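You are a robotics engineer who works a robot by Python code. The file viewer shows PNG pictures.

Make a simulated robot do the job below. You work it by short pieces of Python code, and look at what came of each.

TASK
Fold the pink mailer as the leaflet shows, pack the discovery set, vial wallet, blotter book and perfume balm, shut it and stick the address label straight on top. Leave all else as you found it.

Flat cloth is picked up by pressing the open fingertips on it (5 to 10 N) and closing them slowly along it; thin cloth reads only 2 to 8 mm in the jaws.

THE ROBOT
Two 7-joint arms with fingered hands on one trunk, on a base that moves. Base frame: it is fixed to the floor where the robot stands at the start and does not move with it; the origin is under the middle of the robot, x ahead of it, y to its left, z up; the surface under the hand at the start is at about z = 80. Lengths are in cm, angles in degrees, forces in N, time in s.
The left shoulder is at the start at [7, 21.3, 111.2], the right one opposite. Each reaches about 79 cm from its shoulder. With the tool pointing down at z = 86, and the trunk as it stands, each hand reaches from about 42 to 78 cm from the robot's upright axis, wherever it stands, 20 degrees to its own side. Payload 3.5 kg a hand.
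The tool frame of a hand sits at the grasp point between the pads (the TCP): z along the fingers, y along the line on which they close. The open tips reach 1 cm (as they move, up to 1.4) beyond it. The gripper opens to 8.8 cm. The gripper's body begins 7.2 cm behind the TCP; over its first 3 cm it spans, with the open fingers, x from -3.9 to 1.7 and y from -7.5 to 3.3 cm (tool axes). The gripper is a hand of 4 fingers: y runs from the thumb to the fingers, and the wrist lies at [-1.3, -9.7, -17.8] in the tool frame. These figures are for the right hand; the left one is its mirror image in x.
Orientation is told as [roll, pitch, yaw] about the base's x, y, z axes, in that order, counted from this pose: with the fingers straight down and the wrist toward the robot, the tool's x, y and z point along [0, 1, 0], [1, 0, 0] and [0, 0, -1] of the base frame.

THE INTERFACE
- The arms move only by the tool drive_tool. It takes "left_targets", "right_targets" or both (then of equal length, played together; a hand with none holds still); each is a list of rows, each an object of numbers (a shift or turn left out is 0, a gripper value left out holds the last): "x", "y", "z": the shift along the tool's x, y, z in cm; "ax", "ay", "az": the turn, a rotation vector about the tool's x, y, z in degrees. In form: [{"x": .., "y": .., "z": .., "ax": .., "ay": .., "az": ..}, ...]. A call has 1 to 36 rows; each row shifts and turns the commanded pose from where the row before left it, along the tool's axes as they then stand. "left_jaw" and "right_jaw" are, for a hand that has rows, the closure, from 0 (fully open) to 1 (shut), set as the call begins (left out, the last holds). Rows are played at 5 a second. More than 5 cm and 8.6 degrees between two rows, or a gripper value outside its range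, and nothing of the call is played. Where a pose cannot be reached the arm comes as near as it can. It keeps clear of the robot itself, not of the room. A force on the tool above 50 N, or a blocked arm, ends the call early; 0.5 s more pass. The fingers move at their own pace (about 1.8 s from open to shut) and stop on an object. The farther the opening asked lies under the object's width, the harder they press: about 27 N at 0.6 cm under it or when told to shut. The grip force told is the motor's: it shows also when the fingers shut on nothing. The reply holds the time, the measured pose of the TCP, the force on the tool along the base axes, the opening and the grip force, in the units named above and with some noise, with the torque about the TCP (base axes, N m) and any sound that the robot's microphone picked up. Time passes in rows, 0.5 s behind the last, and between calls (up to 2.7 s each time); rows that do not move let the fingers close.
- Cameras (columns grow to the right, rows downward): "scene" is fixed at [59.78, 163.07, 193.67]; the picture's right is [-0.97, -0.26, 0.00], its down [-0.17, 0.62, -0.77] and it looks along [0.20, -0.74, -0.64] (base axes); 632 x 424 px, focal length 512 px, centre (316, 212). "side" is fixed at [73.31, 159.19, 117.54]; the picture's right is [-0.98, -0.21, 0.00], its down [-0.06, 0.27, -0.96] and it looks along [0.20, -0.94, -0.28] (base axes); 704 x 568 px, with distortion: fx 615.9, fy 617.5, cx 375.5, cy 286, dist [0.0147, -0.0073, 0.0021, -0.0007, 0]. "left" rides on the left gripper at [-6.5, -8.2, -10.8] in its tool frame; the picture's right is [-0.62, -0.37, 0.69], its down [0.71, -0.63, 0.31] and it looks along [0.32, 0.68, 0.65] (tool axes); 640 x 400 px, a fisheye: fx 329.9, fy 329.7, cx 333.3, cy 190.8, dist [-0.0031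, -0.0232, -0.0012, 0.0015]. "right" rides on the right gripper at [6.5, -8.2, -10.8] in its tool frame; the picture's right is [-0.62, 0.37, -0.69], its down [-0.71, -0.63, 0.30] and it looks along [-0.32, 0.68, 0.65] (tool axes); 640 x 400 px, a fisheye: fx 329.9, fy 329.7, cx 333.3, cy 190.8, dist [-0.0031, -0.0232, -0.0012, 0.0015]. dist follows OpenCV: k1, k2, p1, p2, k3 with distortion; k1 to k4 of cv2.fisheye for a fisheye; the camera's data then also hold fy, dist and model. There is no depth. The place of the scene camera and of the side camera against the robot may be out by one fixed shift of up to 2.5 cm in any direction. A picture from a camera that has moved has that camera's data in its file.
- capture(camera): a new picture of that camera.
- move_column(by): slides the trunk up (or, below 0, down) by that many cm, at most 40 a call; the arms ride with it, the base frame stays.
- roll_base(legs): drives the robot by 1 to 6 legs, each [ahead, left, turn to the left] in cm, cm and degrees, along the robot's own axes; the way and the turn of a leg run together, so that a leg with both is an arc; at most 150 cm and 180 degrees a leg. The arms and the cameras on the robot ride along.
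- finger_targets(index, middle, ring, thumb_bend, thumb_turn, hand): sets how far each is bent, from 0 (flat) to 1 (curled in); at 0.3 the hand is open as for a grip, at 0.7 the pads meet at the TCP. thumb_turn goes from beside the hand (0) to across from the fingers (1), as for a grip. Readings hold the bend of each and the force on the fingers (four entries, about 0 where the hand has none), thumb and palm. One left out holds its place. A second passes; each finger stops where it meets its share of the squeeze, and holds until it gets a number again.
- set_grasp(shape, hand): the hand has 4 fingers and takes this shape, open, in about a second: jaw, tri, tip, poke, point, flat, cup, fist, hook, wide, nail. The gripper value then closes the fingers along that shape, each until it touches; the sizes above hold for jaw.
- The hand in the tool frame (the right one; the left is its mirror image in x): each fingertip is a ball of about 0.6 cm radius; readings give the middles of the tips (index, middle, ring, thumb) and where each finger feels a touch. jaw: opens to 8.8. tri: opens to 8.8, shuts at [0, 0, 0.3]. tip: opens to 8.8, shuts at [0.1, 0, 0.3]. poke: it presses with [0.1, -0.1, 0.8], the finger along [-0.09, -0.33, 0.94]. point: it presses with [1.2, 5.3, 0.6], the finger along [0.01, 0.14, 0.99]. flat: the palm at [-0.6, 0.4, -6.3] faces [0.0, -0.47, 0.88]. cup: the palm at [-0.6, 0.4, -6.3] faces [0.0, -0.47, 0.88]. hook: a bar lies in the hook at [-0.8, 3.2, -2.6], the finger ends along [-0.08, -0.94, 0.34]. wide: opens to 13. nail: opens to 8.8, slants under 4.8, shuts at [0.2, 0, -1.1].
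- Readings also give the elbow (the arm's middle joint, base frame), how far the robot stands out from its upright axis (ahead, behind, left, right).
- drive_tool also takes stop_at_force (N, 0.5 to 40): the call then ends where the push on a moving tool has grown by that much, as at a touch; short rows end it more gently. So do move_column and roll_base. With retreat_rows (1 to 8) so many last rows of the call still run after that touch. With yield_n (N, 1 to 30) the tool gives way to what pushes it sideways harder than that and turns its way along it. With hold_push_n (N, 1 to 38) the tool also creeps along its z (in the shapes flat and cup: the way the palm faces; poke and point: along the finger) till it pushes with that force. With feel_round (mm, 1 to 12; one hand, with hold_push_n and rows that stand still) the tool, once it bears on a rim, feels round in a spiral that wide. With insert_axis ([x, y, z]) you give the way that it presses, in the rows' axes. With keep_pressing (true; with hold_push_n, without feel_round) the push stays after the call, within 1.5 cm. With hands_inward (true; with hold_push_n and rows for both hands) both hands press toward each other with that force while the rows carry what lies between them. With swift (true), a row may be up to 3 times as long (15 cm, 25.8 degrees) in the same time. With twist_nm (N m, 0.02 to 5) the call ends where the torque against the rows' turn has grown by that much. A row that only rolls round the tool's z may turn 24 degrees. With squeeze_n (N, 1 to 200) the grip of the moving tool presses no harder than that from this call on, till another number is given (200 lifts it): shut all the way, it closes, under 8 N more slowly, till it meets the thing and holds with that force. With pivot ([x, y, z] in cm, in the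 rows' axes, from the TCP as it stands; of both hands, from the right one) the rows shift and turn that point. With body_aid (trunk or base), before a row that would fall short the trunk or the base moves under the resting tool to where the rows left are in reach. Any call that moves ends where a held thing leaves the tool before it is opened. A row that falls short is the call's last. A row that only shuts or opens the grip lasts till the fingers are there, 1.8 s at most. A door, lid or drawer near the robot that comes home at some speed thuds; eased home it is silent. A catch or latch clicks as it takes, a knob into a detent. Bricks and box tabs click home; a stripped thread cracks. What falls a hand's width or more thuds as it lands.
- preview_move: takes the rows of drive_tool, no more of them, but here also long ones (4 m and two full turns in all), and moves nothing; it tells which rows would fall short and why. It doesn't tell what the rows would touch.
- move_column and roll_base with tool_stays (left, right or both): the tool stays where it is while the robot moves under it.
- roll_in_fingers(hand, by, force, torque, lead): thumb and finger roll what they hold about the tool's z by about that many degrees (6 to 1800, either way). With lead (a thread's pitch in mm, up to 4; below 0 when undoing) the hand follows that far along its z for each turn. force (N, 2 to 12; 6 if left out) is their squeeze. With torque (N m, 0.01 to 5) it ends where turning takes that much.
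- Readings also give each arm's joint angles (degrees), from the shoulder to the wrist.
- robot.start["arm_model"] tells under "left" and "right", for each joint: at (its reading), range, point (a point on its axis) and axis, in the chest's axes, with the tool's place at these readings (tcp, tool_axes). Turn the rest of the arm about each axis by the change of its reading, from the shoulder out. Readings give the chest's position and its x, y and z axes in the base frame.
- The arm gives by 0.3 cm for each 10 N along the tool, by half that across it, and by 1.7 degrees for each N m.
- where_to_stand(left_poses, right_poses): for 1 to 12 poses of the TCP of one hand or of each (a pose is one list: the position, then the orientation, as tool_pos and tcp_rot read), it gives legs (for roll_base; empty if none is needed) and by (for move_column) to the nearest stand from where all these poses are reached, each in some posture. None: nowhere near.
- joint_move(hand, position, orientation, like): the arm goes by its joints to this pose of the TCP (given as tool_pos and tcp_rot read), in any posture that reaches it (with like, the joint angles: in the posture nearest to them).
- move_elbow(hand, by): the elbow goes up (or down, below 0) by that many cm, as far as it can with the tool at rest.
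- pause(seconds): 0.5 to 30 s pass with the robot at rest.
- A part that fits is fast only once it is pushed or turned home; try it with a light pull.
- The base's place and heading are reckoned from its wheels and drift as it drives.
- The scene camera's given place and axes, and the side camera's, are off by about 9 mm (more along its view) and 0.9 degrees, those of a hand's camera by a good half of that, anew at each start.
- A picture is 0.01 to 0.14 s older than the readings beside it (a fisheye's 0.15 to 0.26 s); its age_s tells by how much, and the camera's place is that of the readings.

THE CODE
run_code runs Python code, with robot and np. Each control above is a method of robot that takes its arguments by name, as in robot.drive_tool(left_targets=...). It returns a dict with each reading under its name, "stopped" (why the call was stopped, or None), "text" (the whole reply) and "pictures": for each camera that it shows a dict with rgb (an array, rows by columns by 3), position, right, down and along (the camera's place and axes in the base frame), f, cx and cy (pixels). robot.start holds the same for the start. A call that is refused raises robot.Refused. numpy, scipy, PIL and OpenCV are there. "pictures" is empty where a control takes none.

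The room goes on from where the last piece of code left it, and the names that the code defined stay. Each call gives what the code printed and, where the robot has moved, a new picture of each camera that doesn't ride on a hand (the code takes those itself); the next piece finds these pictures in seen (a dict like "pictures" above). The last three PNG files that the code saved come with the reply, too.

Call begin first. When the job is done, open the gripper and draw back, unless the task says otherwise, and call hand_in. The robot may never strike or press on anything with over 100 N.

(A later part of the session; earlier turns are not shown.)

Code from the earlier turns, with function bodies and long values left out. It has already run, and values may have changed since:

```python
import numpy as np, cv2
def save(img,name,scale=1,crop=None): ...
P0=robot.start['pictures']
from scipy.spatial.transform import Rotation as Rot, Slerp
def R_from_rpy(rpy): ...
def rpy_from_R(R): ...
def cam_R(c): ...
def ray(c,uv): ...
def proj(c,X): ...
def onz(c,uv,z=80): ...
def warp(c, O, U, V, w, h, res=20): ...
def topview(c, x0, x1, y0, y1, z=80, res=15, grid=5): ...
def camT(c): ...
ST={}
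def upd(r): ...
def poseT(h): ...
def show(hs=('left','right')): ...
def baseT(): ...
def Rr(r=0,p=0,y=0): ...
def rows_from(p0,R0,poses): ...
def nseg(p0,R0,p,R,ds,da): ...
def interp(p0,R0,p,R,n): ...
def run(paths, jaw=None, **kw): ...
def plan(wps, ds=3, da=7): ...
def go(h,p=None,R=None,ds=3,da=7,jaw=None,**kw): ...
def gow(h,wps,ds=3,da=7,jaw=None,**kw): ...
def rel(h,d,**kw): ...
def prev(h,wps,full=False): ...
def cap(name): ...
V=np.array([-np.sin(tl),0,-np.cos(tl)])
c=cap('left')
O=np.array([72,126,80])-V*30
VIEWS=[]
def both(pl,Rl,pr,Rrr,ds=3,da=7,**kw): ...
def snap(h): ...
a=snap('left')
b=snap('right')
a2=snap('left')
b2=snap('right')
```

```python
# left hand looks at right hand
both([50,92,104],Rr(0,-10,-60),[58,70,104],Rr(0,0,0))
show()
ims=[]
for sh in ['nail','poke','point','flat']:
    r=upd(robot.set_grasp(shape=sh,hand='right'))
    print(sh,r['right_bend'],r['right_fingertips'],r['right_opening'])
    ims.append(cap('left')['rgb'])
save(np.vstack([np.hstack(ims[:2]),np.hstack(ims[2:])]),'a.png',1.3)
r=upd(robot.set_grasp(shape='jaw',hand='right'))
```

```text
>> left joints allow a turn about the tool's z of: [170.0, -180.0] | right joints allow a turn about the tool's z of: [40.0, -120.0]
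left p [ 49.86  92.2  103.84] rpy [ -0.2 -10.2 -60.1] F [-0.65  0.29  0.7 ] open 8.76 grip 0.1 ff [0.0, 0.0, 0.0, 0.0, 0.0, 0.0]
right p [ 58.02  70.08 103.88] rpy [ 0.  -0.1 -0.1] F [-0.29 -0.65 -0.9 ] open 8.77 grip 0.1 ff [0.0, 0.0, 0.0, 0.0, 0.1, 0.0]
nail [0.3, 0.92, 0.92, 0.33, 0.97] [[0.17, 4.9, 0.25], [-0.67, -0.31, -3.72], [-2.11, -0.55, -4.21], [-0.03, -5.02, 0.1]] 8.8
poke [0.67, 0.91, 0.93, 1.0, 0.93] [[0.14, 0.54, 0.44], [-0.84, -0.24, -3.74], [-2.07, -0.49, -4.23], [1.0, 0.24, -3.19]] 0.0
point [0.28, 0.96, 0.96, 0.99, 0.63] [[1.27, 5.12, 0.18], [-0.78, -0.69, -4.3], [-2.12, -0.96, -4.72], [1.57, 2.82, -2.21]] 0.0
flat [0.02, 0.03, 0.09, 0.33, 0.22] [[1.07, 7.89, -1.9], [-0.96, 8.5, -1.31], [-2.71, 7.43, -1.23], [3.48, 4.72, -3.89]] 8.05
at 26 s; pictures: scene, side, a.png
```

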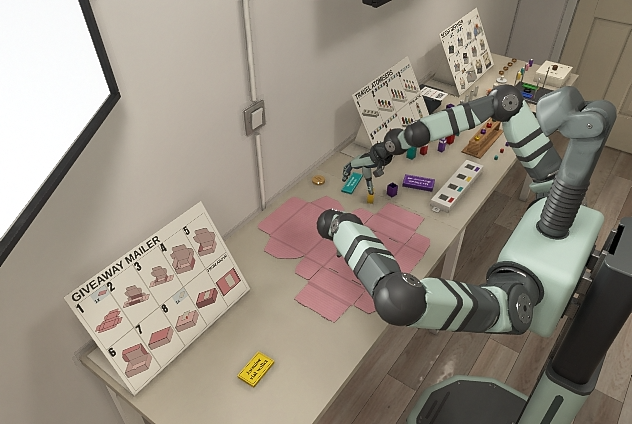

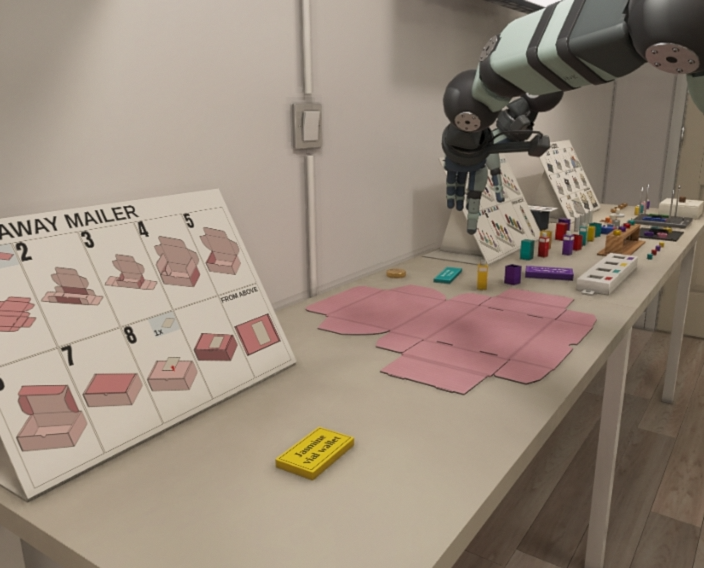

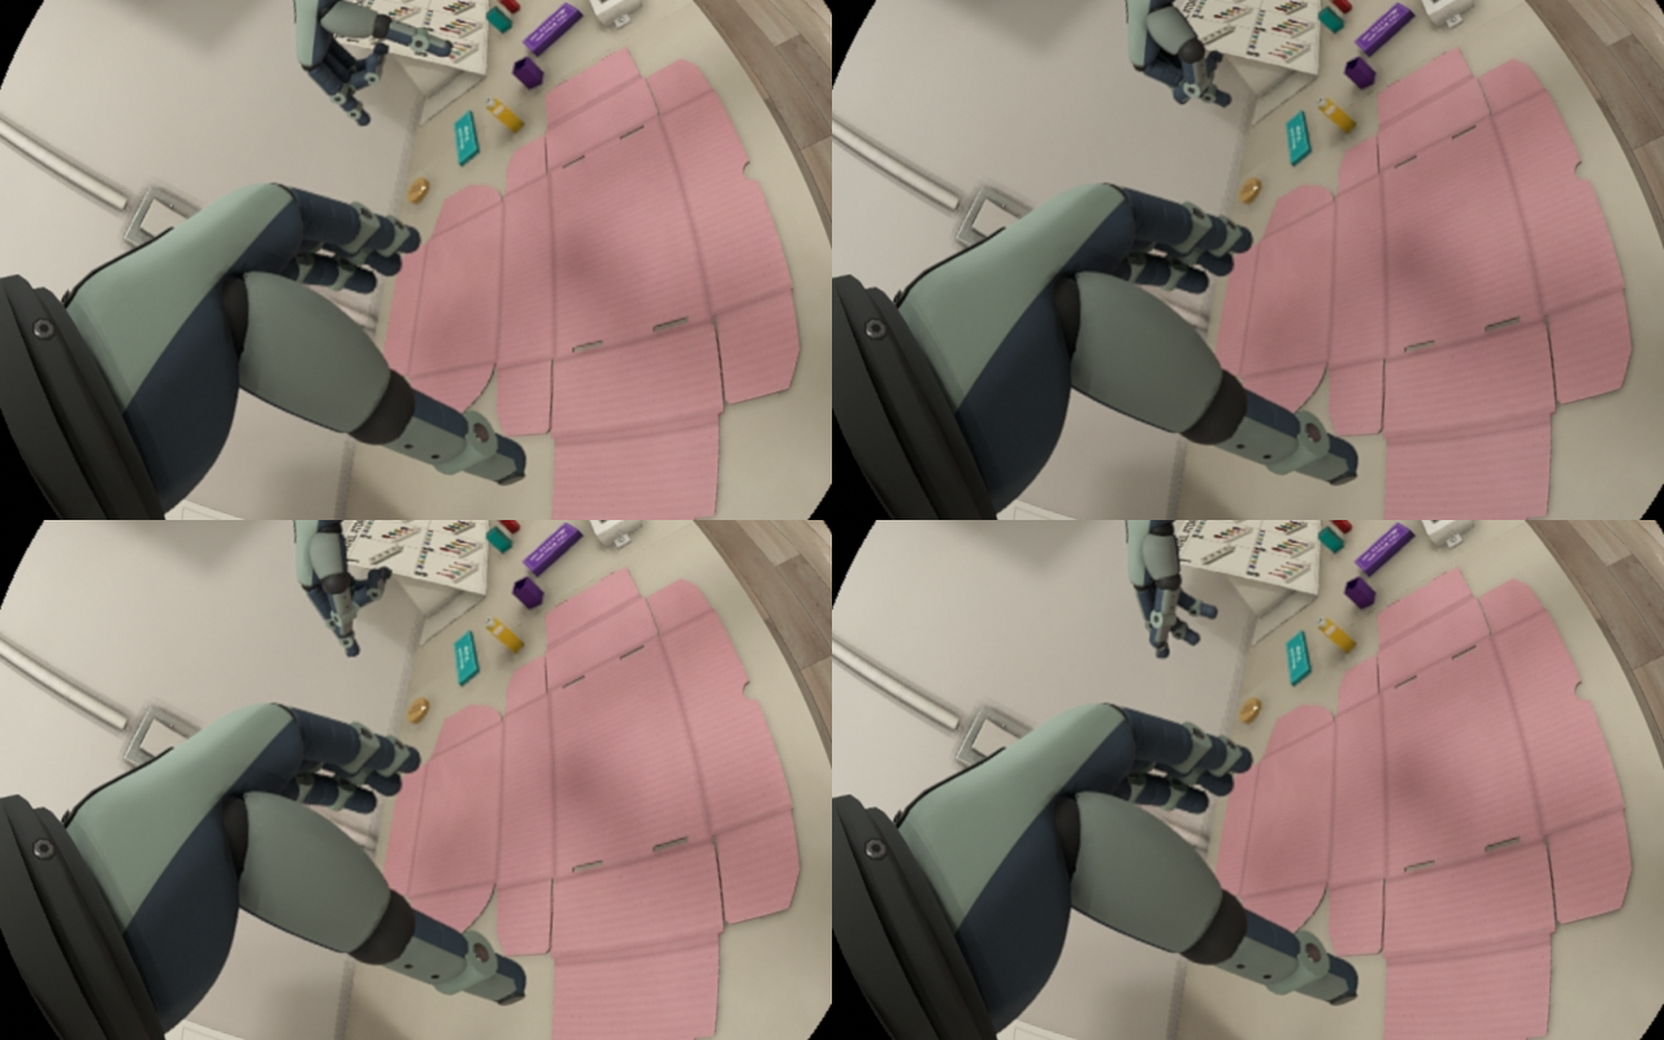

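```python
def look(c,target,width=20,W=800,H=600,up=(0,0,1)):
    target=np.array(target,float); d=target-c['position']; d/=np.linalg.norm(d)
    U=np.cross(d,up); U/=np.linalg.norm(U); V=np.cross(d,U)
    res=W/width; h=H/res
    O=target-U*width/2-V*h/2
    return warp(c,O,U,V,(W+.01)/res,(H+.01)/res,res)
def grid_(ims,nc):
    ims=list(ims)
    while len(ims)%nc: ims.append(np.zeros_like(ims[0]))
    return np.vstack([np.hstack(ims[i:i+nc]) for i in range(0,len(ims),nc)])
def tips(h):
    p,R=poseT(h); return p+np.array(ST[h+'_fingertips'])@R.T
def jawto(h,j,n=1,**kw):
    return upd(robot.drive_tool(**{h+'_targets':[dict(x=0)]*n,h+'_jaw':j},**kw))
upd(robot.set_grasp(shape='nail',hand='right'))
both([54,84,103],Rr(0,-20,-60),[56,70,102],Rr(0,0,0))
ims=[]
for j in [0,0.3,0.5,0.65,0.8,1.0]:
    r=jawto('right',j); robot.pause(seconds=0.5)
    print(j,r['right_bend'],r['right_fingertips'],r['right_opening'])
    ims.append(look(cap('left'),poseT('right')[0]+[0,0,3],16,520,480))
save(grid_(ims,3),'a.png')
```

```text
>> left joints allow a turn about the tool's z of: [180.0, -140.0] | right joints allow a turn about the tool's z of: [50.0, -140.0]
0 [0.3, 0.93, 0.95, 0.34, 0.97] [[0.08, 4.87, 0.19], [-0.84, -0.3, -4.04], [-2.05, -0.59, -4.61], [0.13, -5.02, 0.07]] 8.27
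0.3 [0.59, 0.93, 0.95, 0.41, 1.0] [[0.08, 2.51, -0.73], [-0.84, -0.3, -4.04], [-2.05, -0.59, -4.61], [0.11, -2.7, -0.62]] 4.16
0.5 [0.57, 0.93, 0.95, 0.38, 1.0] [[0.04, 2.75, -1.07], [-0.68, -0.3, -4.0], [-2.05, -0.59, -4.61], [0.03, -2.94, -1.14]] 4.33
0.65 [0.66, 0.93, 0.95, 0.47, 1.0] [[0.07, 2.13, -1.09], [-0.83, -0.32, -4.02], [-2.05, -0.59, -4.61], [0.14, -2.17, -1.21]] 3.12
0.8 [0.71, 0.93, 0.95, 0.5, 1.0] [[0.21, 1.51, -0.91], [-0.77, -0.28, -3.93], [-2.12, -0.45, -4.72], [0.13, -1.59, -1.15]] 1.76
1.0 [0.76, 0.93, 0.95, 0.56, 1.0] [[0.3, 0.39, -0.96], [-0.83, -0.39, -3.85], [-2.12, -0.63, -4.76], [0.1, -0.61, -1.12]] 0.0
at 41 s; pictures: scene, side, a.png
```

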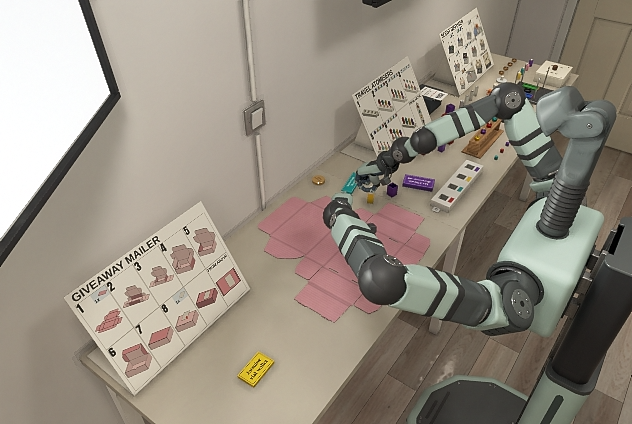

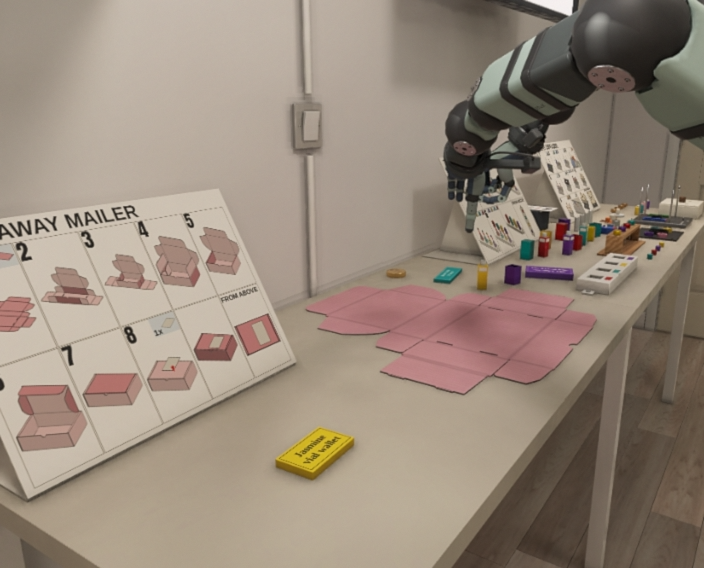

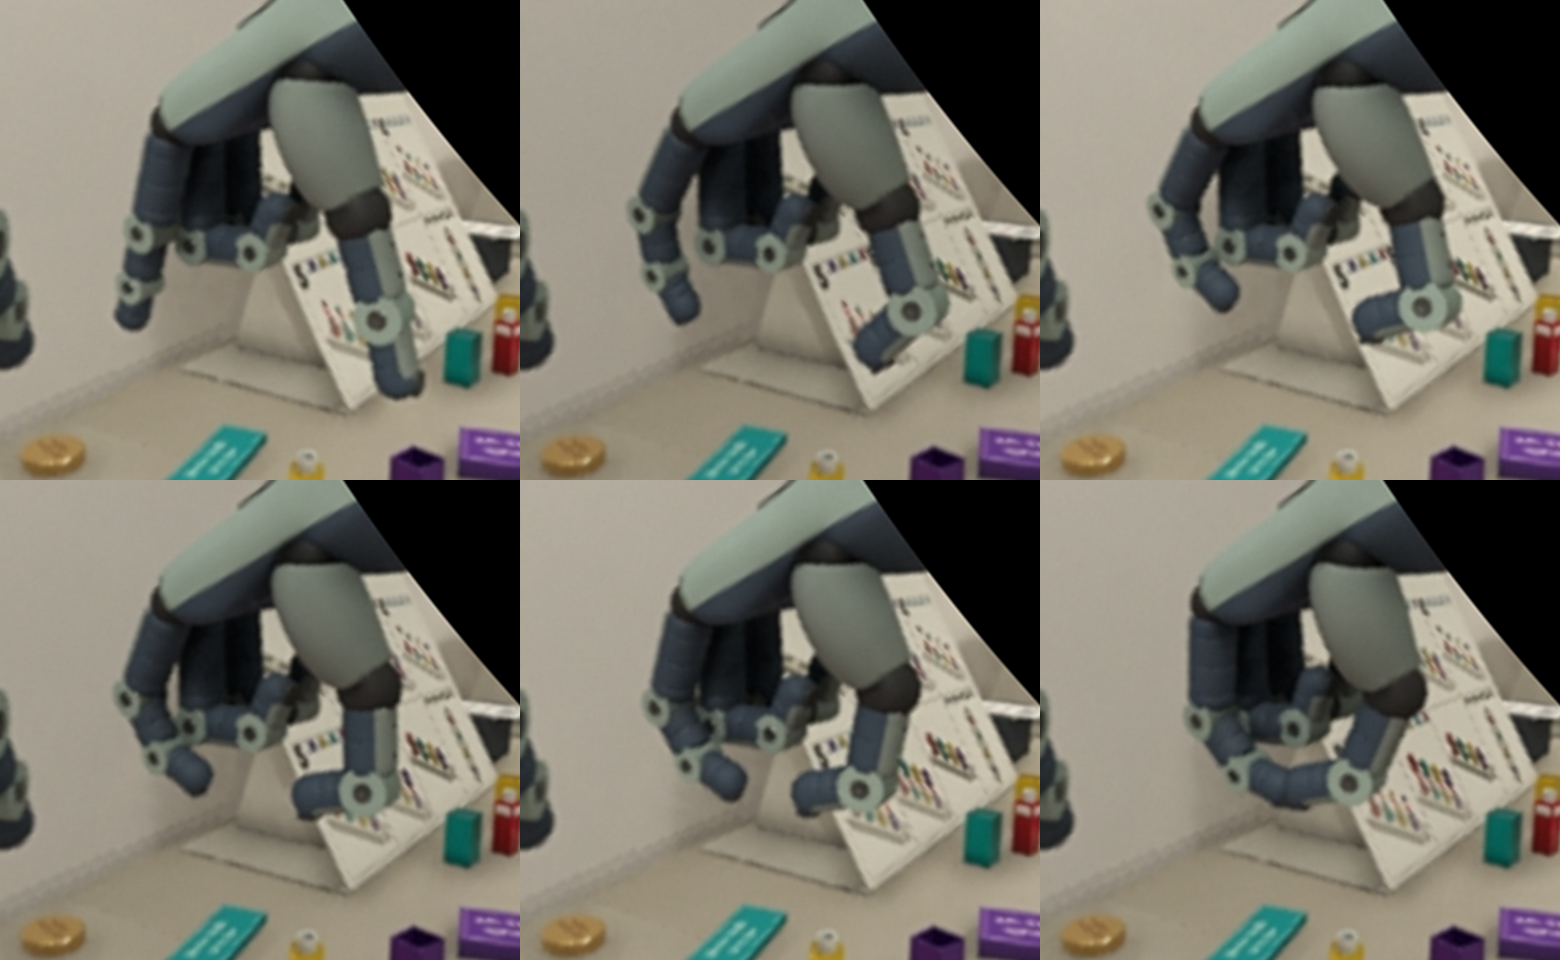

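```python
upd(robot.set_grasp(shape='jaw',hand='right'))
def settle(t=0.5): return upd(robot.pause(seconds=t))
seq=[(([52,96,100],Rr(0,-15,-55)),([52,50,104],Rr(0,10,-20))),
     (([50,100,108],Rr(0,10,10)),([52,52,100],Rr(0,-15,55))),
     (([56,92,92],Rr(0,10,30)),([54,54,94],Rr(0,10,-30))),
     (([62,96,100],Rr(0,-20,-5)),([62,52,100],Rr(0,-20,5))),]
for (pl,Rl),(pr,Rq) in seq:
    both(pl,Rl,pr,Rq); settle(0.6); show(); snap('left'); snap('right')
save(grid_([v['rgb'] for v in VIEWS[4:]],4),'a.png',0.65)
```

```text
>> left joints allow a turn about the tool's z of: [170.0, -280.0] | right joints allow a turn about the tool's z of: [80.0, -150.0]
left p [51.94 95.89 99.98] rpy [  0.4 -15.  -54.7] F [-0.01  0.32  0.6 ] open 8.76 grip 0.1 ff [0.0, 0.1, 0.1, 0.1, 0.0, 0.1]
right p [ 51.84  49.97 103.88] rpy [  0.   10.6 -19.9] F [0.52 0.31 0.6 ] open 8.21 grip 0.0 ff [0.0, 0.1, 0.1, 0.0, 0.1, 0.1]
  >> left joints allow a turn about the tool's z of: [140.0, -80.0] | right joints allow a turn about the tool's z of: [280.0, -170.0]
left p [ 49.96 100.25 107.86] rpy [-0.1 10.   9.9] F [ 0.28  0.11 -0.6 ] open 8.76 grip 0.0 ff [0.0, 0.0, 0.0, 0.0, 0.1, 0.0]
right p [ 52.02  52.08 100.11] rpy [ -0.1 -15.1  54.7] F [ 0.2  -0.24 -0.4 ] open 8.21 grip 0.0 ff [0.1, 0.1, 0.0, 0.1, 0.0, 0.0]
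  >> left joints allow a turn about the tool's z of: [160.0, -50.0] | right joints allow a turn about the tool's z of: [70.0, -170.0]
left p [55.96 91.86 91.9 ] rpy [ 0.  10.3 29.9] F [ 0.01 -0.85 -0.2 ] open 8.76 grip 0.0 ff [0.0, 0.1, 0.1, 0.0, 0.1, 0.0]
right p [54.06 53.99 93.98] rpy [  0.2   9.8 -30.1] F [ 0.04 -0.09 -0.5 ] open 8.21 grip 0.0 ff [0.0, 0.0, 0.1, 0.1, 0.0, 0.1]
  >> left joints allow a turn about the tool's z of: [230.0, -110.0] | right joints allow a turn about the tool's z of: [110.0, -230.0]
left p [ 62.14  95.94 100.19] rpy [ -0.  -20.3  -4.8] F [-0.08 -0.35 -0.2 ] open 8.76 grip 0.1 ff [0.0, 0.0, 0.0, 0.0, 0.0, 0.0]
right p [ 62.09  52.1  100.  ] rpy [ -0.1 -19.7   5.2] F [-0.38 -0.68  0.4 ] open 8.21 grip 0.0 ff [0.0, 0.1, 0.1, 0.1, 0.0, 0.0]
at 55 s; pictures: scene, side, a.png
```

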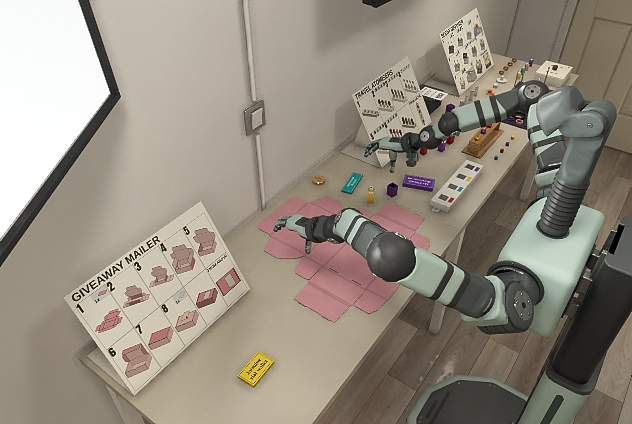

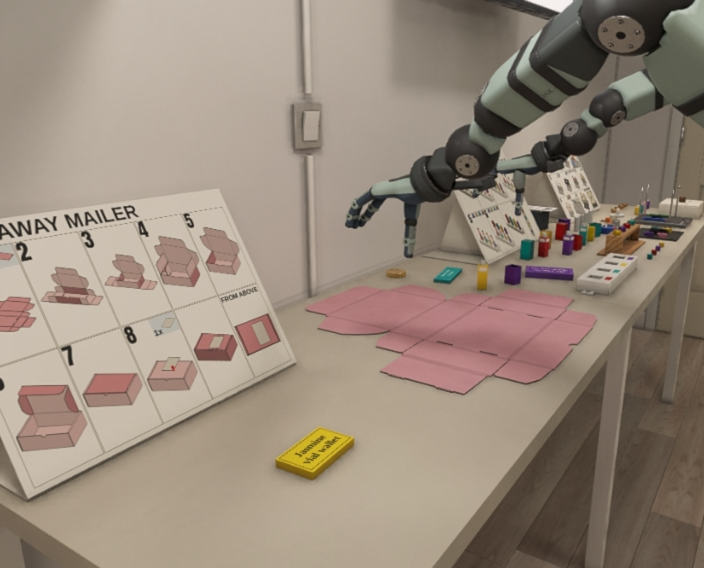

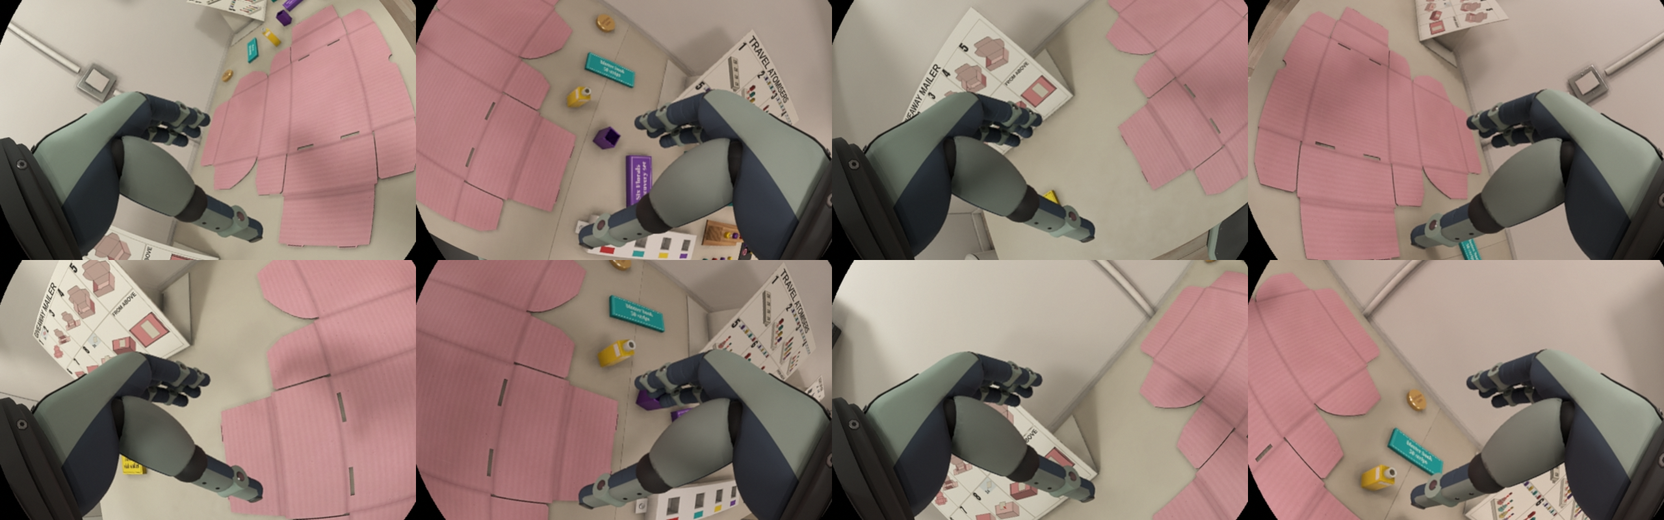

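```python
upd(robot.set_grasp(shape='poke',hand='left')); upd(robot.set_grasp(shape='poke',hand='right'))
both([50,106,86],Rr(0,0,0),[52,66,86],Rr(0,0,0)); settle(); show()
def touch(h,d,F=2,ds=0.25,**kw):
    return go(h,poseT(h)[0]+np.array(d,float),None,ds=ds,stop_at_force=F,**kw)
for h in ['left','right']:
    go(h,poseT(h)[0]*[1,1,0]+[0,0,82.6],ds=1,stop_at_force=3)
    r=touch(h,[0,0,-2.5],2,0.12); show([h]); print(tips(h)[0], ST[h+'_fingertips'])
    r=settle(); show([h]); print(tips(h)[0]); print(r['text'])
    rel(h,[0,0,4])
```

```text
>> left joints allow a turn about the tool's z of: [220.0, -230.0] | right joints allow a turn about the tool's z of: [90.0, -230.0]
left p [ 49.9  106.2   85.99] rpy [-0.2  0.2 -0.3] F [ 0.45 -0.04  0.2 ] open 0.0 grip 0.0 ff [0.1, 0.1, 0.0, 0.0, 0.0, 0.0]
right p [51.95 65.91 85.87] rpy [-0.4 -0.2  0.1] F [-0.21 -0.29  0.2 ] open 0.0 grip 0.1 ff [0.0, 0.1, 0.1, 0.0, 0.1, 0.0]
  >> left joints allow a turn about the tool's z of: [220.0, -240.0]
  >> left joints allow a turn about the tool's z of: [220.0, -240.0] | stopped in row 17 (left hand): the force on the tool changed by as much as was asked; the commanded pose now lies on the row's line, as far along as the tool got
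left p [ 49.89 106.12  80.95] rpy [-0.2  0.3 -0.3] F [-0.07  0.19  0.1 ] open 0.0 grip 0.0 ff [0.5, 0.0, 0.1, 0.0, 0.0, 0.0]
STOPPED stopped in row 17 (left hand): the force on the tool changed by as much as was asked; the commanded pose now lies on the row's line, as far along as the tool got
[ 49.92 105.92  80.68] [[-0.19, 0.04, 0.27], [0.84, -0.34, -4.04], [2.11, -0.64, -4.6], [-0.55, -0.2, -3.54]]
left p [ 49.9  106.12  80.95] rpy [-0.2  0.2 -0.3] F [-0.04  0.09  0.9 ] open 0.0 grip 0.1 ff [0.2, 0.0, 0.0, 0.0, 0.0, 0.1]
[ 49.94 105.93  80.68]
time: 68.0
left_tool_pos: [84.62, 81.19, 80.95]
left_tcp_rot: [-0.2, 0.2, -21.3]
left_ft_force: [0.0, 0.1, 0.9]
left_mean force: [-0.03, -0.09, 0.1]
left_ft_torque: [-0.03, 0.0, 0.0]
left_opening: 0.0
left_grasp_force: 0.1
left_shape: poke
left_bend: [0.71, 0.93, 0.95, 1.0, 1.0]
left_finger forces: [0.2, 0.0, 0.0, 0.0, 0.0, 0.1]
left_fingertips: [[-0.19, 0.04, 0.27], [0.84, -0.34, -4.04], [2.11, -0.64, -4.6], [-0.55, -0.2, -3.54]]
left_joint angles: [126.5, 50.2, 20.2, 113.6, 21.2, 22.1, -42.3]
left_elbow: [65.11, 102.12, 120.76]
right_tool_pos: [72.12, 42.91, 85.87]
right_tcp_rot: [-0.4, -0.2, -20.9]
right_ft_force: [0.3, -0.2, 0.7]
right_mean force: [-0.44, 0.05, 0.17]
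right_ft_torque: [0.03, 0.0, 0.01]
right_opening: 0.0
right_grasp_force: 0.2
right_shape: poke
right_bend: [0.71, 0.93, 0.95, 1.0, 1.0]
right_finger forces: [0.0, 0.0, 0.0, 0.0, 0.1, 0.0]
right_fingertips: [[0.2, -0.06, 0.12], [-0.64, -0.35, -3.97], [-2.16, -0.61, -4.54], [0.51, -0.31, -3.45]]
right_joint angles: [123.9, 12.3, 40.9, 112.0, 43.7, 19.9, 2.8]
right_elbow: [48.37, 34.67, 125.56]
trunk travel left (down, up): [-67.5, 16.5]
robot x, y, heading: [26.82, 69.73, -20.7]
stands out: [55.3, 26.5, 51.3, 32.2]
chest position: [27.29, 70.04, 111.14]
chest axes: [[0.9362, -0.3515, -0.0032], [0.3515, 0.9362, -0.001], [0.0034, -0.0002, 1.0]]
  >> left joints allow a turn about the tool's z of: [220.0, -230.0]
  >> right joints allow a turn about the tool's z of: [90.0, -240.0]
  >> right joints allow a turn about the tool's z of: [90.0, -250.0] | stopped in row 15 (right hand): the force on the tool changed by as much as was asked; the commanded pose now lies on the row's line, as far along as the tool got
right p [52.03 65.98 81.25] rpy [-0.3 -0.2  0. ] F [-0.55  0.32 -0.1 ] open 0.0 grip 0.0 ff [0.0, 0.0, 0.0, 0.0, 0.0, 0.0]
STOPPED stopped in row 15 (right hand): the force on the tool changed by as much as was asked; the commanded pose now lies on the row's line, as far along as the tool got
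[51.89 66.24 81.04] [[0.26, -0.14, 0.21], [-0.64, -0.35, -3.97], [-2.16, -0.61, -4.54], [0.51, -0.31, -3.45]]
right p [51.96 65.95 81.16] rpy [-0.3 -0.3  0.1] F [-0.92  0.72  1.  ] open 0.0 grip 0.0 ff [1.0, 0.0, 0.0, 0.1, 0.0, 0.0]
[51.82 66.21 80.95]
time: 74.5
left_tool_pos: [84.68, 81.37, 84.9]
left_tcp_rot: [-0.2, 0.2, -21.3]
left_ft_force: [0.0, 0.7, -0.2]
left_mean force: [0.08, -0.05, 0.03]
left_ft_torque: [0.02, -0.01, -0.04]
left_opening: 0.0
left_grasp_force: 0.1
left_shape: poke
left_bend: [0.71, 0.93, 0.95, 1.0, 1.0]
left_finger forces: [0.0, 0.1, 0.1, 0.0, 0.0, 0.1]
left_fingertips: [[-0.21, 0.08, 0.27], [0.84, -0.34, -4.04], [2.11, -0.64, -4.6], [-0.55, -0.2, -3.54]]
left_joint angles: [134.9, 50.7, 19.4, 116.4, 26.7, 18.5, -39.9]
left_elbow: [63.39, 103.09, 122.74]
right_tool_pos: [72.14, 42.95, 81.16]
right_tcp_rot: [-0.3, -0.3, -20.9]
right_ft_force: [-0.6, 1.0, 1.0]
right_mean force: [0.0, -0.01, 0.44]
right_ft_torque: [0.01, -0.01, 0.03]
right_opening: 0.0
right_grasp_force: 0.0
right_shape: poke
right_bend: [0.71, 0.93, 0.95, 1.0, 1.0]
right_finger forces: [1.0, 0.0, 0.0, 0.1, 0.0, 0.0]
right_fingertips: [[0.26, -0.14, 0.21], [-0.64, -0.35, -3.97], [-2.16, -0.61, -4.54], [0.51, -0.31, -3.45]]
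right_touch: [[0.36, 0.27, 0.93], -, -, -]
right_joint angles: [116.9, 10.1, 38.1, 109.0, 40.5, 25.4, 2.2]
right_elbow: [50.47, 34.95, 122.68]
trunk travel left (down, up): [-67.5, 16.5]
robot x, y, heading: [26.82, 69.73, -20.7]
stands out: [55.3, 26.5, 51.5, 31.1]
chest position: [27.29, 70.05, 111.14]
chest axes: [[0.9362, -0.3515, -0.0032], [0.3515, 0.9362, -0.0011], [0.0034, -0.0001, 1.0]]
  >> right joints allow a turn about the tool's z of: [90.0, -230.0]
at 76 s; pictures: scene, side
```

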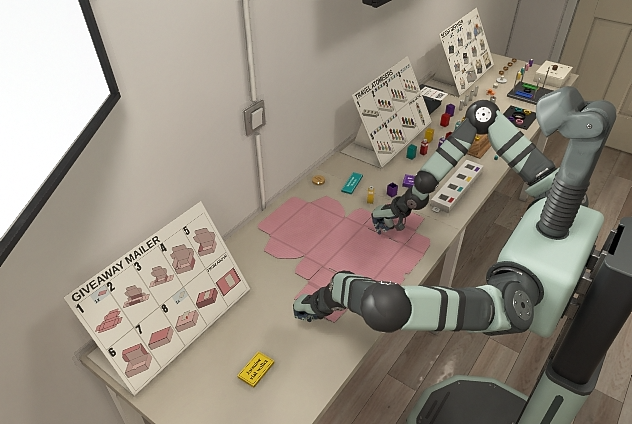

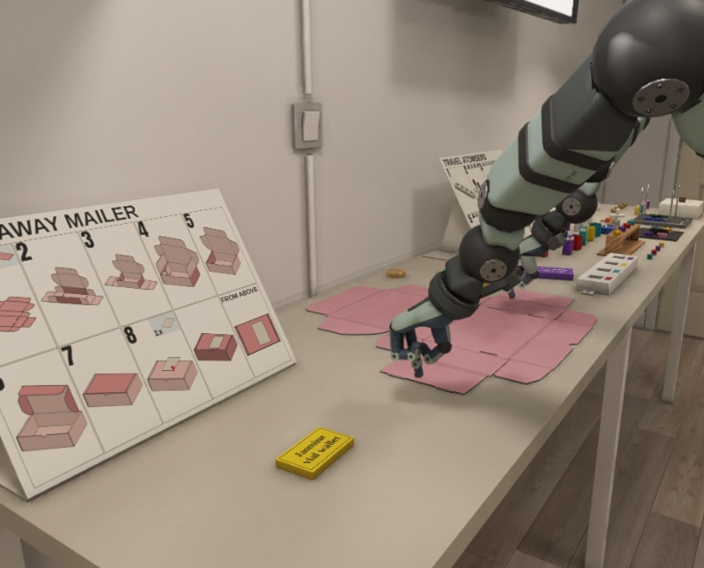

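```python
from scipy.optimize import least_squares
Z0=80.18
C0=np.array([52.3,73.3]); 
feats=[]
for s in (1,-1):
    for X,Y in [(4.1,11.3),(-4.1,11.3),(7.9,19.1),(-7.9,19.1),(7.9,12),(-7.9,12),(7.2,27.3),(-7.2,27.3),(15.1,11.6),(13.5,18.9),(-13.3,19.0),(27.3,17.1),(29.7,10.8)]:
        feats.append((X,s*Y))
feats=np.array(feats)
yaw0=np.radians(-0.5); Rz0=np.array([[np.cos(yaw0),-np.sin(yaw0)],[np.sin(yaw0),np.cos(yaw0)]])
FW=feats@Rz0.T+C0
def patch(c,xy,half,res=20):
    im=warp(c,[xy[0]+half,xy[1]+half,Z0],[0,-1,0],[-1,0,0],2*half+1e-6,2*half+1e-6,res).astype(np.float32)
    return im
def featimg(im):
    s=im.sum(2)+1
    pk=(im[...,0]-im[...,1])/s
    g=np.log(s); g=g-cv2.GaussianBlur(g,(0,0),15)
    return cv2.GaussianBlur((pk*5+g).astype(np.float32),(0,0),2)
allv=VIEWS+[dict(camT(P0['scene']),hand='scene'),dict(camT(P0['side']),hand='side')]
obs=[]
for j,xy in enumerate(FW):
    ref=VIEWS[0] if feats[j,1]>0 else VIEWS[1]
    T=featimg(patch(ref,xy,4.0))[36:-36,36:-36]
    for i,c in enumerate(allv):
        im=patch(c,xy,4.0)
        if (im[20:-20,20:-20].sum(2)<150).mean()>0.015: continue
        m=cv2.matchTemplate(featimg(im),T,cv2.TM_CCOEFF_NORMED)
        _,mx,_,(u,v)=cv2.minMaxLoc(m)
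        if mx<0.8 or min(u,v)<1 or max(u,v)>m.shape[0]-2: continue
        du=0.5*(m[v,u-1]-m[v,u+1])/(m[v,u-1]-2*m[v,u]+m[v,u+1]); dv=0.5*(m[v-1,u]-m[v+1,u])/(m[v-1,u]-2*m[v,u]+m[v+1,u])
        w=[xy[0]-(v+dv-36)/20,xy[1]-(u+du-36)/20,Z0]
        obs.append((i,j,proj(c,w)[0]))
print(len(obs),np.bincount([o[0] for o in obs]))
names=['left','right','scene','side']
def corr(c,x):
    d=dict(c); Rc=cam_R(c)
    d['position']=c['position']+Rc@x[:3]; R2=Rc@Rot.from_rotvec(np.radians(x[3:6])).as_matrix()
    d['right'],d['down'],d['along']=R2.T
    return d
def resid(x):
    F=np.c_[x[24:24+2*len(FW)].reshape(-1,2),np.full(len(FW),Z0)]
    e=x[24+2*len(FW):].reshape(-1,6)
    out=[]
    for i,c in enumerate(allv):
        k=names.index(c['hand']); cc=corr(c,x[6*k:6*k+6]+(e[i] if k<2 else 0))
        oo=[o for o in obs if o[0]==i]
        if oo: out.append(((proj(cc,F[[o[1] for o in oo]])-np.array([o[2] for o in oo]))/0.5).ravel())
    pr=np.r_[[.4]*3,[.4]*3,[.4]*3,[.4]*3,[2]*3,[.8]*3,[2]*3,[.8]*3]
    out.append(x[:24]/pr); out.append((e/np.array([.07]*3+[.15]*3)).ravel())
    return np.concatenate(out)
x0=np.r_[np.zeros(24),FW.ravel(),np.zeros(6*len(VIEWS))]
sol=least_squares(resid,x0,loss='soft_l1')
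print(sol.x[:24].reshape(4,6)); print('rms px',np.sqrt(np.mean((resid(sol.x)[:2*len(obs)]*.5)**2)),np.sqrt(np.mean((resid(x0)[:2*len(obs)]*.5)**2)))
print((sol.x[24:24+2*len(FW)].reshape(-1,2)-FW).T)
print(sol.x[24+2*len(FW):].reshape(-1,6))
CAL={n:sol.x[6*k:6*k+6] for k,n in enumerate(names)}
```

```text
179 [13 14 17 16 19 12 13 20  7  7  7  8 26]
[[ 0.27 -0.15  0.1   0.37  0.17 -0.65]
 [ 0.16 -0.22  0.77 -0.03 -0.21  0.6 ]
 [-0.83 -1.25 -0.41 -0.45  0.01  0.21]
 [ 0.   -0.    0.    0.    0.   -0.  ]]
rms px 0.13558801764725004 2.6212309065520847
[[ 0.42  0.46  0.36  0.47  0.4   0.49  0.32  0.45  0.4   0.35  0.53  0.44  0.46  0.62  0.71  0.51  0.71  0.57  0.75  0.44  0.67  0.51  0.45  0.78
   0.35  0.37]
 [-0.49 -0.52 -0.52 -0.61 -0.5  -0.53 -0.61 -0.69 -0.46 -0.49 -0.6  -0.44 -0.4  -0.19 -0.13 -0.14  0.   -0.22 -0.12 -0.    0.14 -0.29 -0.17  0.03
  -0.29 -0.39]]
[[ 0.    0.01  0.02 -0.   -0.01  0.06]
 [ 0.02  0.01  0.    0.02 -0.02  0.  ]
 [ 0.01 -0.02  0.05  0.02 -0.05 -0.03]
 [-0.02 -0.03 -0.01  0.05 -0.09  0.05]
 [ 0.03  0.   -0.02  0.    0.1  -0.  ]
 [ 0.   -0.   -0.01  0.02 -0.01  0.01]
 [-0.   -0.01 -0.02  0.04  0.01 -0.06]
 [ 0.01  0.03 -0.02 -0.07  0.06 -0.03]
 [-0.02 -0.01  0.    0.03 -0.04 -0.01]
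 [-0.    0.01  0.08 -0.04  0.04  0.02]
 [-0.    0.02 -0.02 -0.06  0.03 -0.01]
 [-0.01 -0.02 -0.01  0.01 -0.01 -0.01]]
at 76 s; pictures: none, as the robot has not moved
```

```python
FS=np.c_[sol.x[24:24+2*len(FW)].reshape(-1,2),np.full(len(FW),Z0)]
def fit2d(A,B):
    ca,cb=A.mean(0),B.mean(0); H=(A-ca).T@(B-cb); a=np.arctan2(H[0,1]-H[1,0],H[0,0]+H[1,1])
    R=np.array([[np.cos(a),-np.sin(a)],[np.sin(a),np.cos(a)]]); return np.r_[cb-R@ca,np.degrees(a)]
BOX=fit2d(feats,FS[:,:2]); print(BOX)
def cap(name):
    c=camT(robot.capture(camera=name)['pictures'][name]); return corr(c,CAL[name])
def cview(c,n): return corr(c,CAL[n])
def boxR(B=None):
    B=BOX if B is None else B
    return Rot.from_euler('z',B[2],degrees=True).as_matrix()
def b2w(X,B=None):
    B=BOX if B is None else B
    return np.array(X,float)@boxR(B).T+[B[0],B[1],80.0]
def w2b(X,B=None):
    B=BOX if B is None else B
    return (np.array(X,float)-[B[0],B[1],80.0])@boxR(B)
def boxview(c,x0,x1,y0,y1,z=Z0,res=25,B=None):
    R=boxR(B); O=b2w([x1,y1,z-80],B)
    im=warp(c,O,-R[:,1],-R[:,0],y1-y0,x1-x0,res).copy(); ov=im.copy()
    for x in range(int(np.ceil(x0)),int(x1)+1):
        v=int(round((x1-x)*res)); cv2.line(ov,(0,v),(im.shape[1],v),(0,0,255) if x%5==0 else (120,120,120),1)
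        if x%5==0:
            for q in (im,ov): cv2.putText(q,'%g'%x,(2,v-2),0,0.5,(0,0,200),1,cv2.LINE_AA)
    for y in range(int(np.ceil(y0)),int(y1)+1):
        u=int(round((y1-y)*res)); cv2.line(ov,(u,0),(u,im.shape[0]),(0,0,255) if y%5==0 else (120,120,120),1)
        if y%5==0:
            for q in (im,ov): cv2.putText(q,'%g'%y,(u+2,14),0,0.5,(0,0,200),1,cv2.LINE_AA)
    return cv2.addWeighted(im,0.8,ov,0.2,0)
save(boxview(cview(VIEWS[8],'left'),-17,17,5,30,res=36),'a.png')
save(boxview(cview(VIEWS[7],'right'),-17,39,-29,29,res=22),'b.png')
```

```text
[52.8  72.96 -0.4 ]
at 76 s; pictures: a.png, b.png
```

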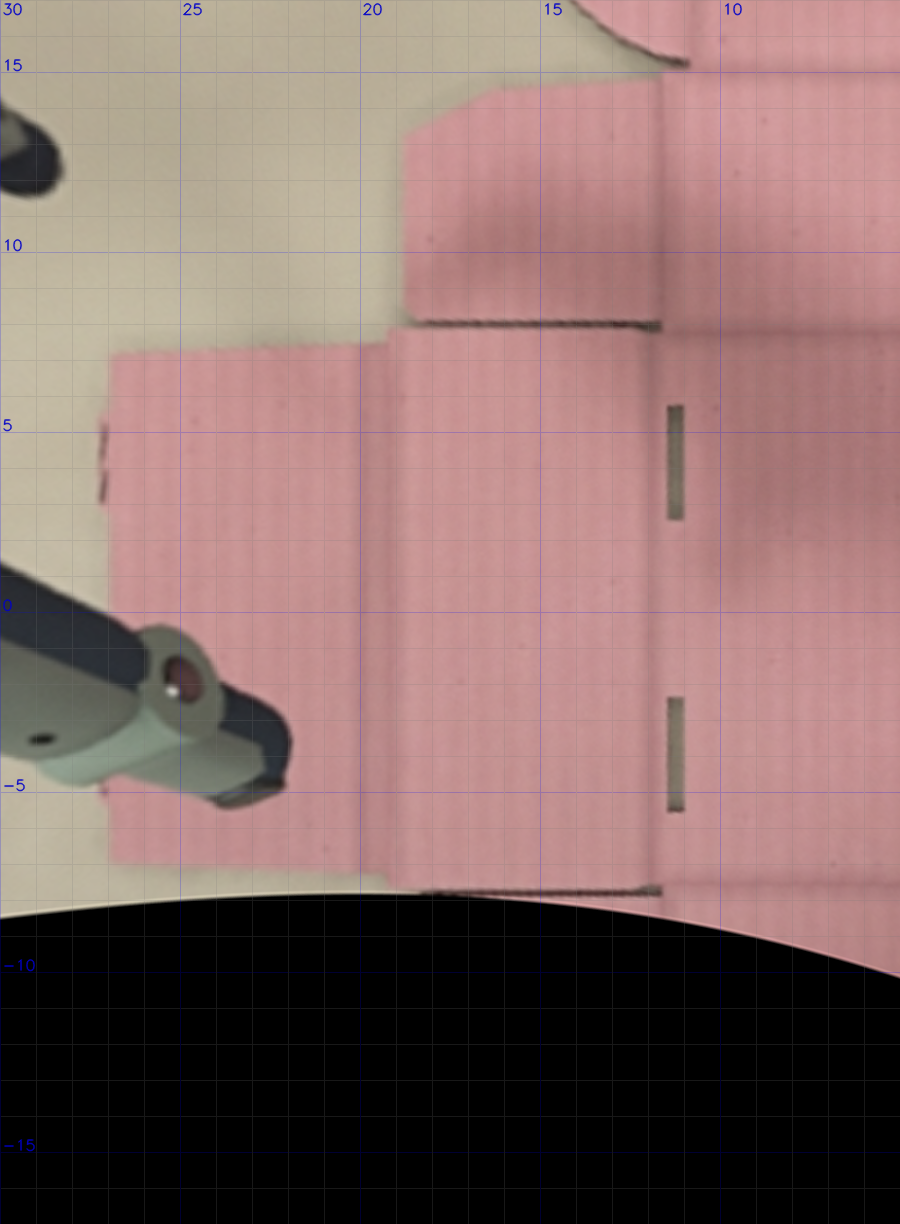

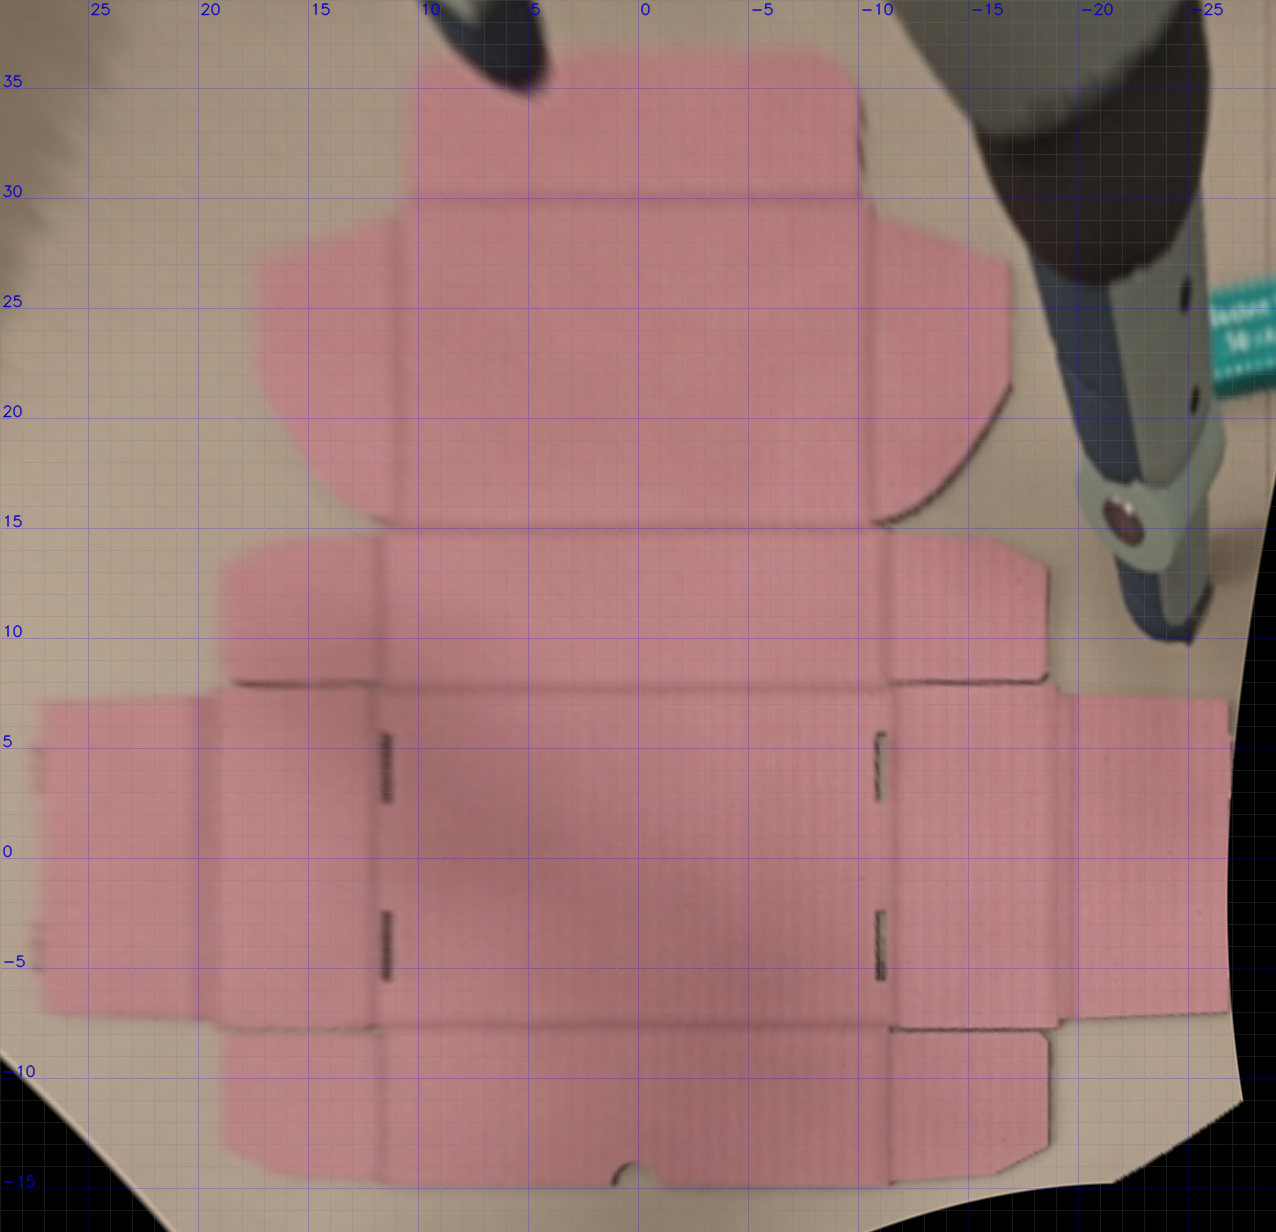

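```python
BOX=np.r_[b2w([0.1,0.12,0])[:2],BOX[2]]
feats=w2b(FS)[:,:2]   # true box coordinates of template features
def hinge(P,p0,ax,deg):
    return (np.array(P,float)-p0)@Rot.from_rotvec(np.radians(deg)*np.array(ax,float)).as_matrix().T+p0
A0=dict(front=0,back=0,lid=0,tuck=0,dL=0,dR=0,efL=0,efR=0,ebL=0,ebR=0,sL=0,sR=0,iL=0,iR=0)
ZH=0.1
def panels(A):
    A={**A0,**A}; P={}
    def f3(L,s=1): return np.array([[x,s*y,ZH] for x,y in L],float)
    Fh=lambda Q:hinge(Q,np.array([-7.65,0,ZH]),[0,1,0],A['front'])
    Bh=lambda Q:hinge(Q,np.array([7.65,0,ZH]),[0,-1,0],A['back'])
    Lh=lambda Q:Bh(hinge(Q,np.array([14.95,0,ZH]),[0,-1,0],A['lid']))
    P['base']=f3([(-7.65,-11.75),(7.65,-11.75),(7.65,11.75),(-7.65,11.75)])
    P['front']=Fh(f3([(-7.65,-11.5),(-15,-11.5),(-15,-1.2),(-13.9,0),(-15,1.2),(-15,11.5),(-7.65,11.5)]))
    P['back']=Bh(f3([(7.65,-11.5),(14.95,-11.5),(14.95,11.5),(7.65,11.5)]))
    P['lid']=Lh(f3([(14.95,-10.7),(29.8,-10.7),(29.8,10.7),(14.95,10.7)]))
    P['tuck']=Lh(hinge(f3([(29.8,-10.3),(34.8,-10.1),(36.1,-9.5),(36.6,-8.3),(36.6,8.3),(36.1,9.5),(34.8,10.1),(29.8,10.3)]),np.array([29.8,0,ZH]),[0,-1,0],A['tuck']))
    for s,n in((1,'L'),(-1,'R')):
        ear=[(8.0,11.5),(8.0,18.4),(8.3,18.7),(13.15,18.7),(14.45,16.0),(14.7,11.5)]
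        P['eb'+n]=Bh(hinge(f3(ear,s),np.array([0,s*11.5,ZH]),[s,0,0],A['eb'+n]))
        P['ef'+n]=Fh(hinge(f3([(-x,y) for x,y in ear],s),np.array([0,s*11.5,ZH]),[s,0,0],A['ef'+n]))
        P['d'+n]=Lh(hinge(f3([(15.15,10.7),(15.5,12.0),(16.6,13.7),(18.5,15.3),(21.4,17.1),(27,17.1),(29.1,10.7)],s),np.array([0,s*10.7,ZH]),[s,0,0],A['d'+n]))
        Sh=lambda Q:hinge(Q,np.array([0,s*11.75,ZH]),[s,0,0],A['s'+n])
        P['s'+n]=Sh(f3([(-7.8,11.75),(-7.8,19.05),(7.8,19.05),(7.8,11.75)],s))
        Th=lambda Q:Sh(hinge(Q,np.array([0,s*19.05,ZH]),[s,0,0],A['i'+n]/2))
        P['t'+n]=Th(f3([(-7.4,19.05),(-7.4,19.8),(7.4,19.8),(7.4,19.05)],s))
        P['i'+n]=Th(hinge(f3([(-7.38,19.8),(-7.1,26.85),(7.1,26.85),(7.38,19.8)],s),np.array([0,s*19.8,ZH]),[s,0,0],A['i'+n]/2))
        for k,xs in enumerate((1,-1)): P['slot%d'%k+n]=f3([(xs*2.5,10.93),(xs*5.6,10.93),(xs*5.6,11.37),(xs*2.5,11.37)],s)
    return P
def vcam(c,target,width=20,W=800,H=600,up=(0,0,1)):
    target=np.array(target,float); d=target-c['position']; D=np.linalg.norm(d); d/=D
    U=np.cross(d,up); U/=np.linalg.norm(U); V=np.cross(d,U)
    return dict(position=c['position'],right=U,down=V,along=d,f=W/width*D,cx=W/2,cy=H/2,rgb=look(c,target,width,W,H,up))
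def scaled(c,s):
    d=dict(c); d['rgb']=cv2.resize(c['rgb'],None,fx=s,fy=s,interpolation=cv2.INTER_CUBIC)
    d['f']=c['f']*s; d['fy']=c.get('fy',c['f'])*s; d['cx']=(c['cx']+.5)*s-.5; d['cy']=(c['cy']+.5)*s-.5; return d
def overlay(c,A,B=None,only=None,col=(0,255,0),pts=None):
    im=np.ascontiguousarray(c['rgb']).copy(); ov=im.copy()
    for k,Q in panels(A).items():
        if only and k not in only: continue
        Q=b2w(Q,B); Q=np.vstack([Q,Q[:1]])
        L=np.vstack([np.linspace(Q[i],Q[i+1],10) for i in range(len(Q)-1)])
        ok=((L-c['position'])@c['along'])>1
        uv=np.clip(proj(c,L),-5000,5000)
        for i in range(len(L)-1):
            if ok[i] and ok[i+1]: cv2.line(ov,tuple((uv[i]*16).astype(int).tolist()),tuple((uv[i+1]*16).astype(int).tolist()),col,1,cv2.LINE_AA,4)
    if pts is not None:
        for q in proj(c,pts): cv2.circle(ov,tuple(np.round(q).astype(int).tolist()),3,(255,255,0),-1)
    return cv2.addWeighted(im,0.35,ov,0.65,0)
# side camera
picks=[((4.05,11.15),(619,413)),((-4.05,11.15),(795,454)),((4.05,-11.15),(822,276)),((-4.05,-11.15),(980,305)),((7.1,26.85),(362,525)),((-7.1,26.85),(695,615)),((27,17.1),(111,352)),((-7.1,-26.85),(1137,237)),((-7.8,11.6),(878,479)),((7.8,11.6),(533,400)),((15.1,10.7),(400,362))]
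Xs=b2w([[p[0][0],p[0][1],0.15] for p in picks]); us=np.array([p[1] for p in picks])/4-0.375+[290,240]
cs=camT(P0['side'])
s2=least_squares(lambda x:np.r_[((proj(corr(cs,x),Xs)-us)/0.5).ravel(),x/np.array([2,2,2,.8,.8,.8])],np.zeros(6)); CAL['side']=s2.x; print(s2.x,np.std(s2.fun[:-6])*.5)
FIX={n:corr(camT(P0[n]),CAL[n]) for n in('scene','side')}
save(overlay(vcam(FIX['side'],b2w([8,0,0]),70,1400,700),{}),'a.png')
BOX0=BOX.copy()
upd(robot.set_grasp(shape='jaw',hand='left')); upd(robot.set_grasp(shape='jaw',hand='right'))
both([55,98,100],Rr(0,0,-40),[55,52,100],Rr(0,0,40))
upd(robot.roll_base(legs=[[-12,7,0]])); print(baseT()); show()
```

```text
[-0.92 -2.02  1.82 -0.17  0.41  0.07] 0.3844395572426046
  >> left joints allow a turn about the tool's z of: [120.0, -140.0] | right joints allow a turn about the tool's z of: [150.0, -120.0]
(np.float64(-11.7616561245719), np.float64(82.15146465649484), np.float64(0.3999999999999986))
left p [ 43.06 104.84 100.08] rpy [  0.    0.3 -39.8] F [-0.24  0.34  0.  ] open 8.68 grip 0.1 ff [0.1, 0.0, 0.1, 0.1, 0.0, 0.0]
right p [ 42.91  58.73 100.13] rpy [ 0.  -0.1 40. ] F [-0.5  -0.09 -0.3 ] open 8.26 grip 0.1 ff [0.0, 0.0, 0.0, 0.1, 0.0, 0.1]
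at 82 s; pictures: scene, side, a.png
```

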